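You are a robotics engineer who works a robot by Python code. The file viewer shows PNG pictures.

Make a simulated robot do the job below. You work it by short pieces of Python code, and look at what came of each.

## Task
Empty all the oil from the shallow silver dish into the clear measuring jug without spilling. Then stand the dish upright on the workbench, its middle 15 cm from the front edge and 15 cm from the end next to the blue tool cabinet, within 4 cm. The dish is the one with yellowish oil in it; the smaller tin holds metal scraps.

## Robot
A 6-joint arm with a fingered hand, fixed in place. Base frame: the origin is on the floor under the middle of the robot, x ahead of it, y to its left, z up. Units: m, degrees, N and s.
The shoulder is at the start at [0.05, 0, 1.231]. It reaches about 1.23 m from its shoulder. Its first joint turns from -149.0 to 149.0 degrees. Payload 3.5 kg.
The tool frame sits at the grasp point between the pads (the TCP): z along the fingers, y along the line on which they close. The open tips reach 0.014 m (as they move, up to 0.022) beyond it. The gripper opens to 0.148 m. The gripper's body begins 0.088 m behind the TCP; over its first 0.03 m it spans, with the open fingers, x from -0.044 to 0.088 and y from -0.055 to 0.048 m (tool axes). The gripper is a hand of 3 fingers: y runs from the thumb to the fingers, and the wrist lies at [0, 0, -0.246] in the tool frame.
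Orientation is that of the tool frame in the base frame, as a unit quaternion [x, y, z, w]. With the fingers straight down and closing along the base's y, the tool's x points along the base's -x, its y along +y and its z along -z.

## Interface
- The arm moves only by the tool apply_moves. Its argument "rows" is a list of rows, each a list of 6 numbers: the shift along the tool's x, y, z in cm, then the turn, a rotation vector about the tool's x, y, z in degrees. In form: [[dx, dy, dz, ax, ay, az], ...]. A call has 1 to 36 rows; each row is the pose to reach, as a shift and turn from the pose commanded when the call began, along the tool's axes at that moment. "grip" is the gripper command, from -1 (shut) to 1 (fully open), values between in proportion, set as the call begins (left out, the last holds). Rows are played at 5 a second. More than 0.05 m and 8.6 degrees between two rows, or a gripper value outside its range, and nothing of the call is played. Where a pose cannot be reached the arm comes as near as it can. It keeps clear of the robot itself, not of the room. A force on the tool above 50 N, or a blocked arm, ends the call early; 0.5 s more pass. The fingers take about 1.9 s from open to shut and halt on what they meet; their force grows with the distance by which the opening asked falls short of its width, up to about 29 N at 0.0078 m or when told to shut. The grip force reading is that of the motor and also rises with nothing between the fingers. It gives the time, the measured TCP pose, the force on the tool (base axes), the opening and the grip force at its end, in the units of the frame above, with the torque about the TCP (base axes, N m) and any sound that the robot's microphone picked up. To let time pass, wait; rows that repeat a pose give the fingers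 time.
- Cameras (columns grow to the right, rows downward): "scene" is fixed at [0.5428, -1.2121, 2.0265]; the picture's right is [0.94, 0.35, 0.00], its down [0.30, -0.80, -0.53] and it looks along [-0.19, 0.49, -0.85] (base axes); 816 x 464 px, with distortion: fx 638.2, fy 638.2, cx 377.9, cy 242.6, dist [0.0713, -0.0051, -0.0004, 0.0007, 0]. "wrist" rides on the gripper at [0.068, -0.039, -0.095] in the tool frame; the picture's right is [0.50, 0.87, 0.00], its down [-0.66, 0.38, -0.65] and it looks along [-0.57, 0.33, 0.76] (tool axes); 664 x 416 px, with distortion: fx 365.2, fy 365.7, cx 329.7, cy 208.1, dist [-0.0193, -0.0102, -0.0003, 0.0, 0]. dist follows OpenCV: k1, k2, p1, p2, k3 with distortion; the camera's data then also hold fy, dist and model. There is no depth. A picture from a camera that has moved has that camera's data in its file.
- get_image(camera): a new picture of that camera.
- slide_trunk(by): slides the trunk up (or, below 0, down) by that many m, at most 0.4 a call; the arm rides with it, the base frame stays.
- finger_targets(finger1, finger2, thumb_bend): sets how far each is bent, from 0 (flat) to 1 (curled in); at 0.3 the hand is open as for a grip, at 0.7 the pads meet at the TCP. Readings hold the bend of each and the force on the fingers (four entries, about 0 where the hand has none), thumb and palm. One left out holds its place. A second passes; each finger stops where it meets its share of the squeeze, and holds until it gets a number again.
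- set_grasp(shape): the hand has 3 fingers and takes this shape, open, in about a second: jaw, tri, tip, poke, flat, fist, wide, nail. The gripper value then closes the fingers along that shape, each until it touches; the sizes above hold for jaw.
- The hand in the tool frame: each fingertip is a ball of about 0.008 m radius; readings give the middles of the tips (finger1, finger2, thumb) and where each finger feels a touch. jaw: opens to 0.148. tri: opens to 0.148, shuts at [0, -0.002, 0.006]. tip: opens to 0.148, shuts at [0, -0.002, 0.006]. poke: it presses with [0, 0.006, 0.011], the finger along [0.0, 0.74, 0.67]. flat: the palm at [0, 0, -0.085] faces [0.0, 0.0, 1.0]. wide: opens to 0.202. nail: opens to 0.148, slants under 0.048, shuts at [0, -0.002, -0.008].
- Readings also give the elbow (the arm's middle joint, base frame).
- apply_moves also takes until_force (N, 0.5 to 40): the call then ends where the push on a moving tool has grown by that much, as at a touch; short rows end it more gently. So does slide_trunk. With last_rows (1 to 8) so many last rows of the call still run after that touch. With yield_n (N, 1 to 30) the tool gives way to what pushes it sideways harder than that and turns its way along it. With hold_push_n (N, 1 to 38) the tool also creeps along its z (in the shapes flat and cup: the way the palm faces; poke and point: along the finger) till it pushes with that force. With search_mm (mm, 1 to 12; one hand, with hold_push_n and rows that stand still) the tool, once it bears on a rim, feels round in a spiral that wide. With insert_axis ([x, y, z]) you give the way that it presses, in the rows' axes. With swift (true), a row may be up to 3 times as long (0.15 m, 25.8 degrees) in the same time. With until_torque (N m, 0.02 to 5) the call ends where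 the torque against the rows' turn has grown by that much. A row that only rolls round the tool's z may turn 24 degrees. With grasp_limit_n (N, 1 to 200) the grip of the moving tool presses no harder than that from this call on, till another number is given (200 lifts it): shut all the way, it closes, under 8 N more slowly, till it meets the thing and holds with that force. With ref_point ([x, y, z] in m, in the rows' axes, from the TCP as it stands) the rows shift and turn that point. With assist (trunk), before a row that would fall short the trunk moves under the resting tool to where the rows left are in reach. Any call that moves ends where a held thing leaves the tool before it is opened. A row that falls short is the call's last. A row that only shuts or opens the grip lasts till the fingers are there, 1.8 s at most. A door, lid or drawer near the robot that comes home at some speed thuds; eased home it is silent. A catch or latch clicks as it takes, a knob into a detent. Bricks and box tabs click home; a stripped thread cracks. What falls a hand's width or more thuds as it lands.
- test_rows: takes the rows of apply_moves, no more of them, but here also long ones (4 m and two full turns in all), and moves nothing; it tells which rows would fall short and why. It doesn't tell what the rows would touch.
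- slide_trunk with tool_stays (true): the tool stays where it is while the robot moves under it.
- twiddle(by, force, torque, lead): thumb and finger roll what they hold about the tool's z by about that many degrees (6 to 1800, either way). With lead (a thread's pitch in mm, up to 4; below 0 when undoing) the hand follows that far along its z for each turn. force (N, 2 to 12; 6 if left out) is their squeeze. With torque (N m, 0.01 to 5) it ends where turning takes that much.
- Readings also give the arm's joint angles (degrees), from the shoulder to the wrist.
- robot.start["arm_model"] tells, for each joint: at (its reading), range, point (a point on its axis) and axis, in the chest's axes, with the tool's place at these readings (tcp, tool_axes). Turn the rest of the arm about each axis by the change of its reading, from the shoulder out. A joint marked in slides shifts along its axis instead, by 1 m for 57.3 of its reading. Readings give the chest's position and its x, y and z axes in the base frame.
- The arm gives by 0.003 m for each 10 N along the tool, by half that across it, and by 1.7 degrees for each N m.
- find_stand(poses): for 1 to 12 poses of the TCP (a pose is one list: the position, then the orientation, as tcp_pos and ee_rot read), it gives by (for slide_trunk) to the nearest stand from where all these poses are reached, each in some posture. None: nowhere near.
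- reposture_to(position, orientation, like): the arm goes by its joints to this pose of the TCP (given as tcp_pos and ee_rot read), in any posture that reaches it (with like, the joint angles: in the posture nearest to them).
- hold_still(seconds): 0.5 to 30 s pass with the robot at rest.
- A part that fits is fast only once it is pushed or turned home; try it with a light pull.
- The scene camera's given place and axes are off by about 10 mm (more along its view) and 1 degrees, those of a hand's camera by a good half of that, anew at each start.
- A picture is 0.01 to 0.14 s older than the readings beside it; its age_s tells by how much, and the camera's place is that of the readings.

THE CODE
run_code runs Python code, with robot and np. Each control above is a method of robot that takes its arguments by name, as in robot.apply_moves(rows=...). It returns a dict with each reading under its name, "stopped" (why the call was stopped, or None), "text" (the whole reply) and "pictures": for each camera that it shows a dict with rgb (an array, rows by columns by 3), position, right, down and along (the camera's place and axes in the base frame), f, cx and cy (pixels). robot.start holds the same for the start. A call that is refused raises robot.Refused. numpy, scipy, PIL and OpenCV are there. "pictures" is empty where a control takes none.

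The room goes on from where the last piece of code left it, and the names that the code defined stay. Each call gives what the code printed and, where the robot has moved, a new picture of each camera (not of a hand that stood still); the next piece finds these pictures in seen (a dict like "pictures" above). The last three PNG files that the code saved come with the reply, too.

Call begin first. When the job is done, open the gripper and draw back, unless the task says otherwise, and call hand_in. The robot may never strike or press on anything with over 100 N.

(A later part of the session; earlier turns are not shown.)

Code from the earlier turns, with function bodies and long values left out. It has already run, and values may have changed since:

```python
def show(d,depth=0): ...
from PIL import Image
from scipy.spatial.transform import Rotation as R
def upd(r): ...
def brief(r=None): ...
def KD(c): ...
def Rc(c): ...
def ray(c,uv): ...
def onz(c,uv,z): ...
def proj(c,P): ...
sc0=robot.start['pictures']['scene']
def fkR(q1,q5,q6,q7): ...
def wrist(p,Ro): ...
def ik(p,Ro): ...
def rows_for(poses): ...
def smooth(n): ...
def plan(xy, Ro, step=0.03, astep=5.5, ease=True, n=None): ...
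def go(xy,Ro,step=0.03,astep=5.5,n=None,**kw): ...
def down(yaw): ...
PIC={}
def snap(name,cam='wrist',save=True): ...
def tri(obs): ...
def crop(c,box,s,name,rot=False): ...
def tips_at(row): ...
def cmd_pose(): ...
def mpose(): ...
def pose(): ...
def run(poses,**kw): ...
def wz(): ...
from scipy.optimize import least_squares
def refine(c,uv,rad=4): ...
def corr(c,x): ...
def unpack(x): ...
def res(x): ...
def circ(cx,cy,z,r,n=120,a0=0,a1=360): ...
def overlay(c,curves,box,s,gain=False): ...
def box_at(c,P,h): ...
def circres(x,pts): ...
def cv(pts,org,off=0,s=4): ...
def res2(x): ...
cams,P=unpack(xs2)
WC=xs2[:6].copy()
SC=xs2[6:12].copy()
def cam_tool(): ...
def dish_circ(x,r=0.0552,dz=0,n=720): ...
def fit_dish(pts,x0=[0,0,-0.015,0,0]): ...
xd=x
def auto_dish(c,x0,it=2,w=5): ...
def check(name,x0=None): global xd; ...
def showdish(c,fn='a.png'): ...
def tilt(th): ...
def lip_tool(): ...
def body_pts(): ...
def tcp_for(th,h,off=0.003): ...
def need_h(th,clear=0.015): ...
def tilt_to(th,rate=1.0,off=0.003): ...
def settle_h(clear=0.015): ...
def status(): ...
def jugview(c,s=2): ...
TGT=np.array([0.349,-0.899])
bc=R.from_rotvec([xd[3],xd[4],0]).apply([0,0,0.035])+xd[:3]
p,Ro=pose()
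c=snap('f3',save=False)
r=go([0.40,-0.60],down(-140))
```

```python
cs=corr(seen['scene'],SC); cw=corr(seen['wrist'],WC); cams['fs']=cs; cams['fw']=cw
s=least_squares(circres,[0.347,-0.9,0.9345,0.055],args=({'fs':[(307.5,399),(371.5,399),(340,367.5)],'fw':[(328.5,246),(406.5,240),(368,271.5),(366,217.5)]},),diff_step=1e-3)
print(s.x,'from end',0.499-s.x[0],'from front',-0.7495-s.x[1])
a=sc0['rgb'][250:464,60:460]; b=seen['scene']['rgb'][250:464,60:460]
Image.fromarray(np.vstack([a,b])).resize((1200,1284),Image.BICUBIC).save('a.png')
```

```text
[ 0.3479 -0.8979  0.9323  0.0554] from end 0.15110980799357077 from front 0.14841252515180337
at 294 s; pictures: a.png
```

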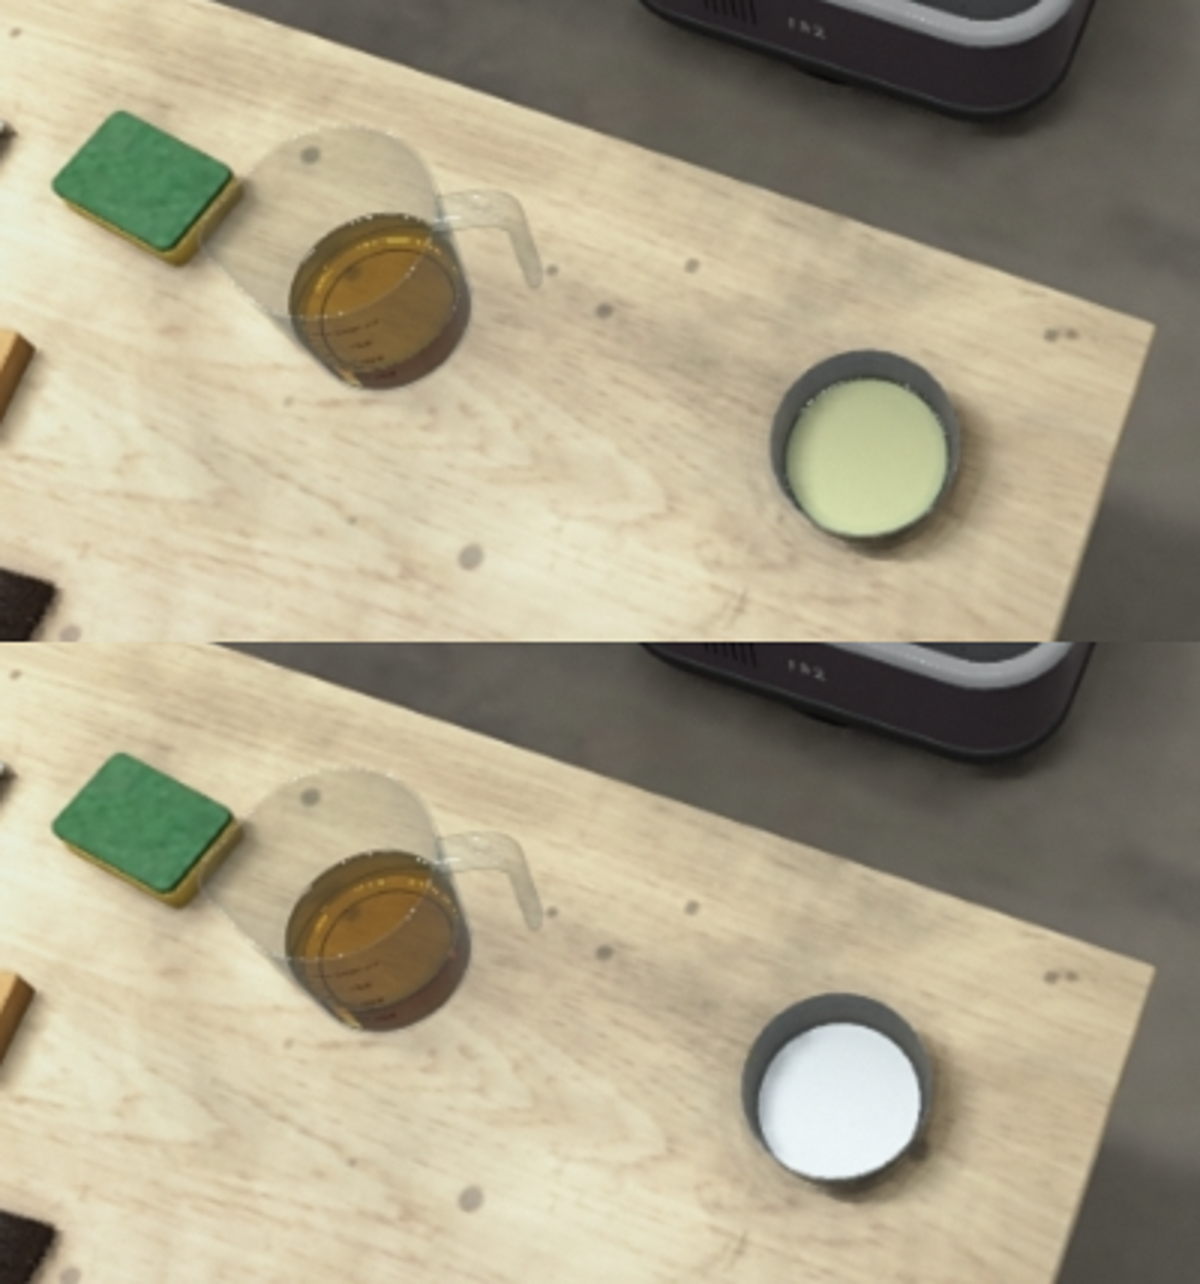

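Request:
hand_in()

```text
Handed in.
```

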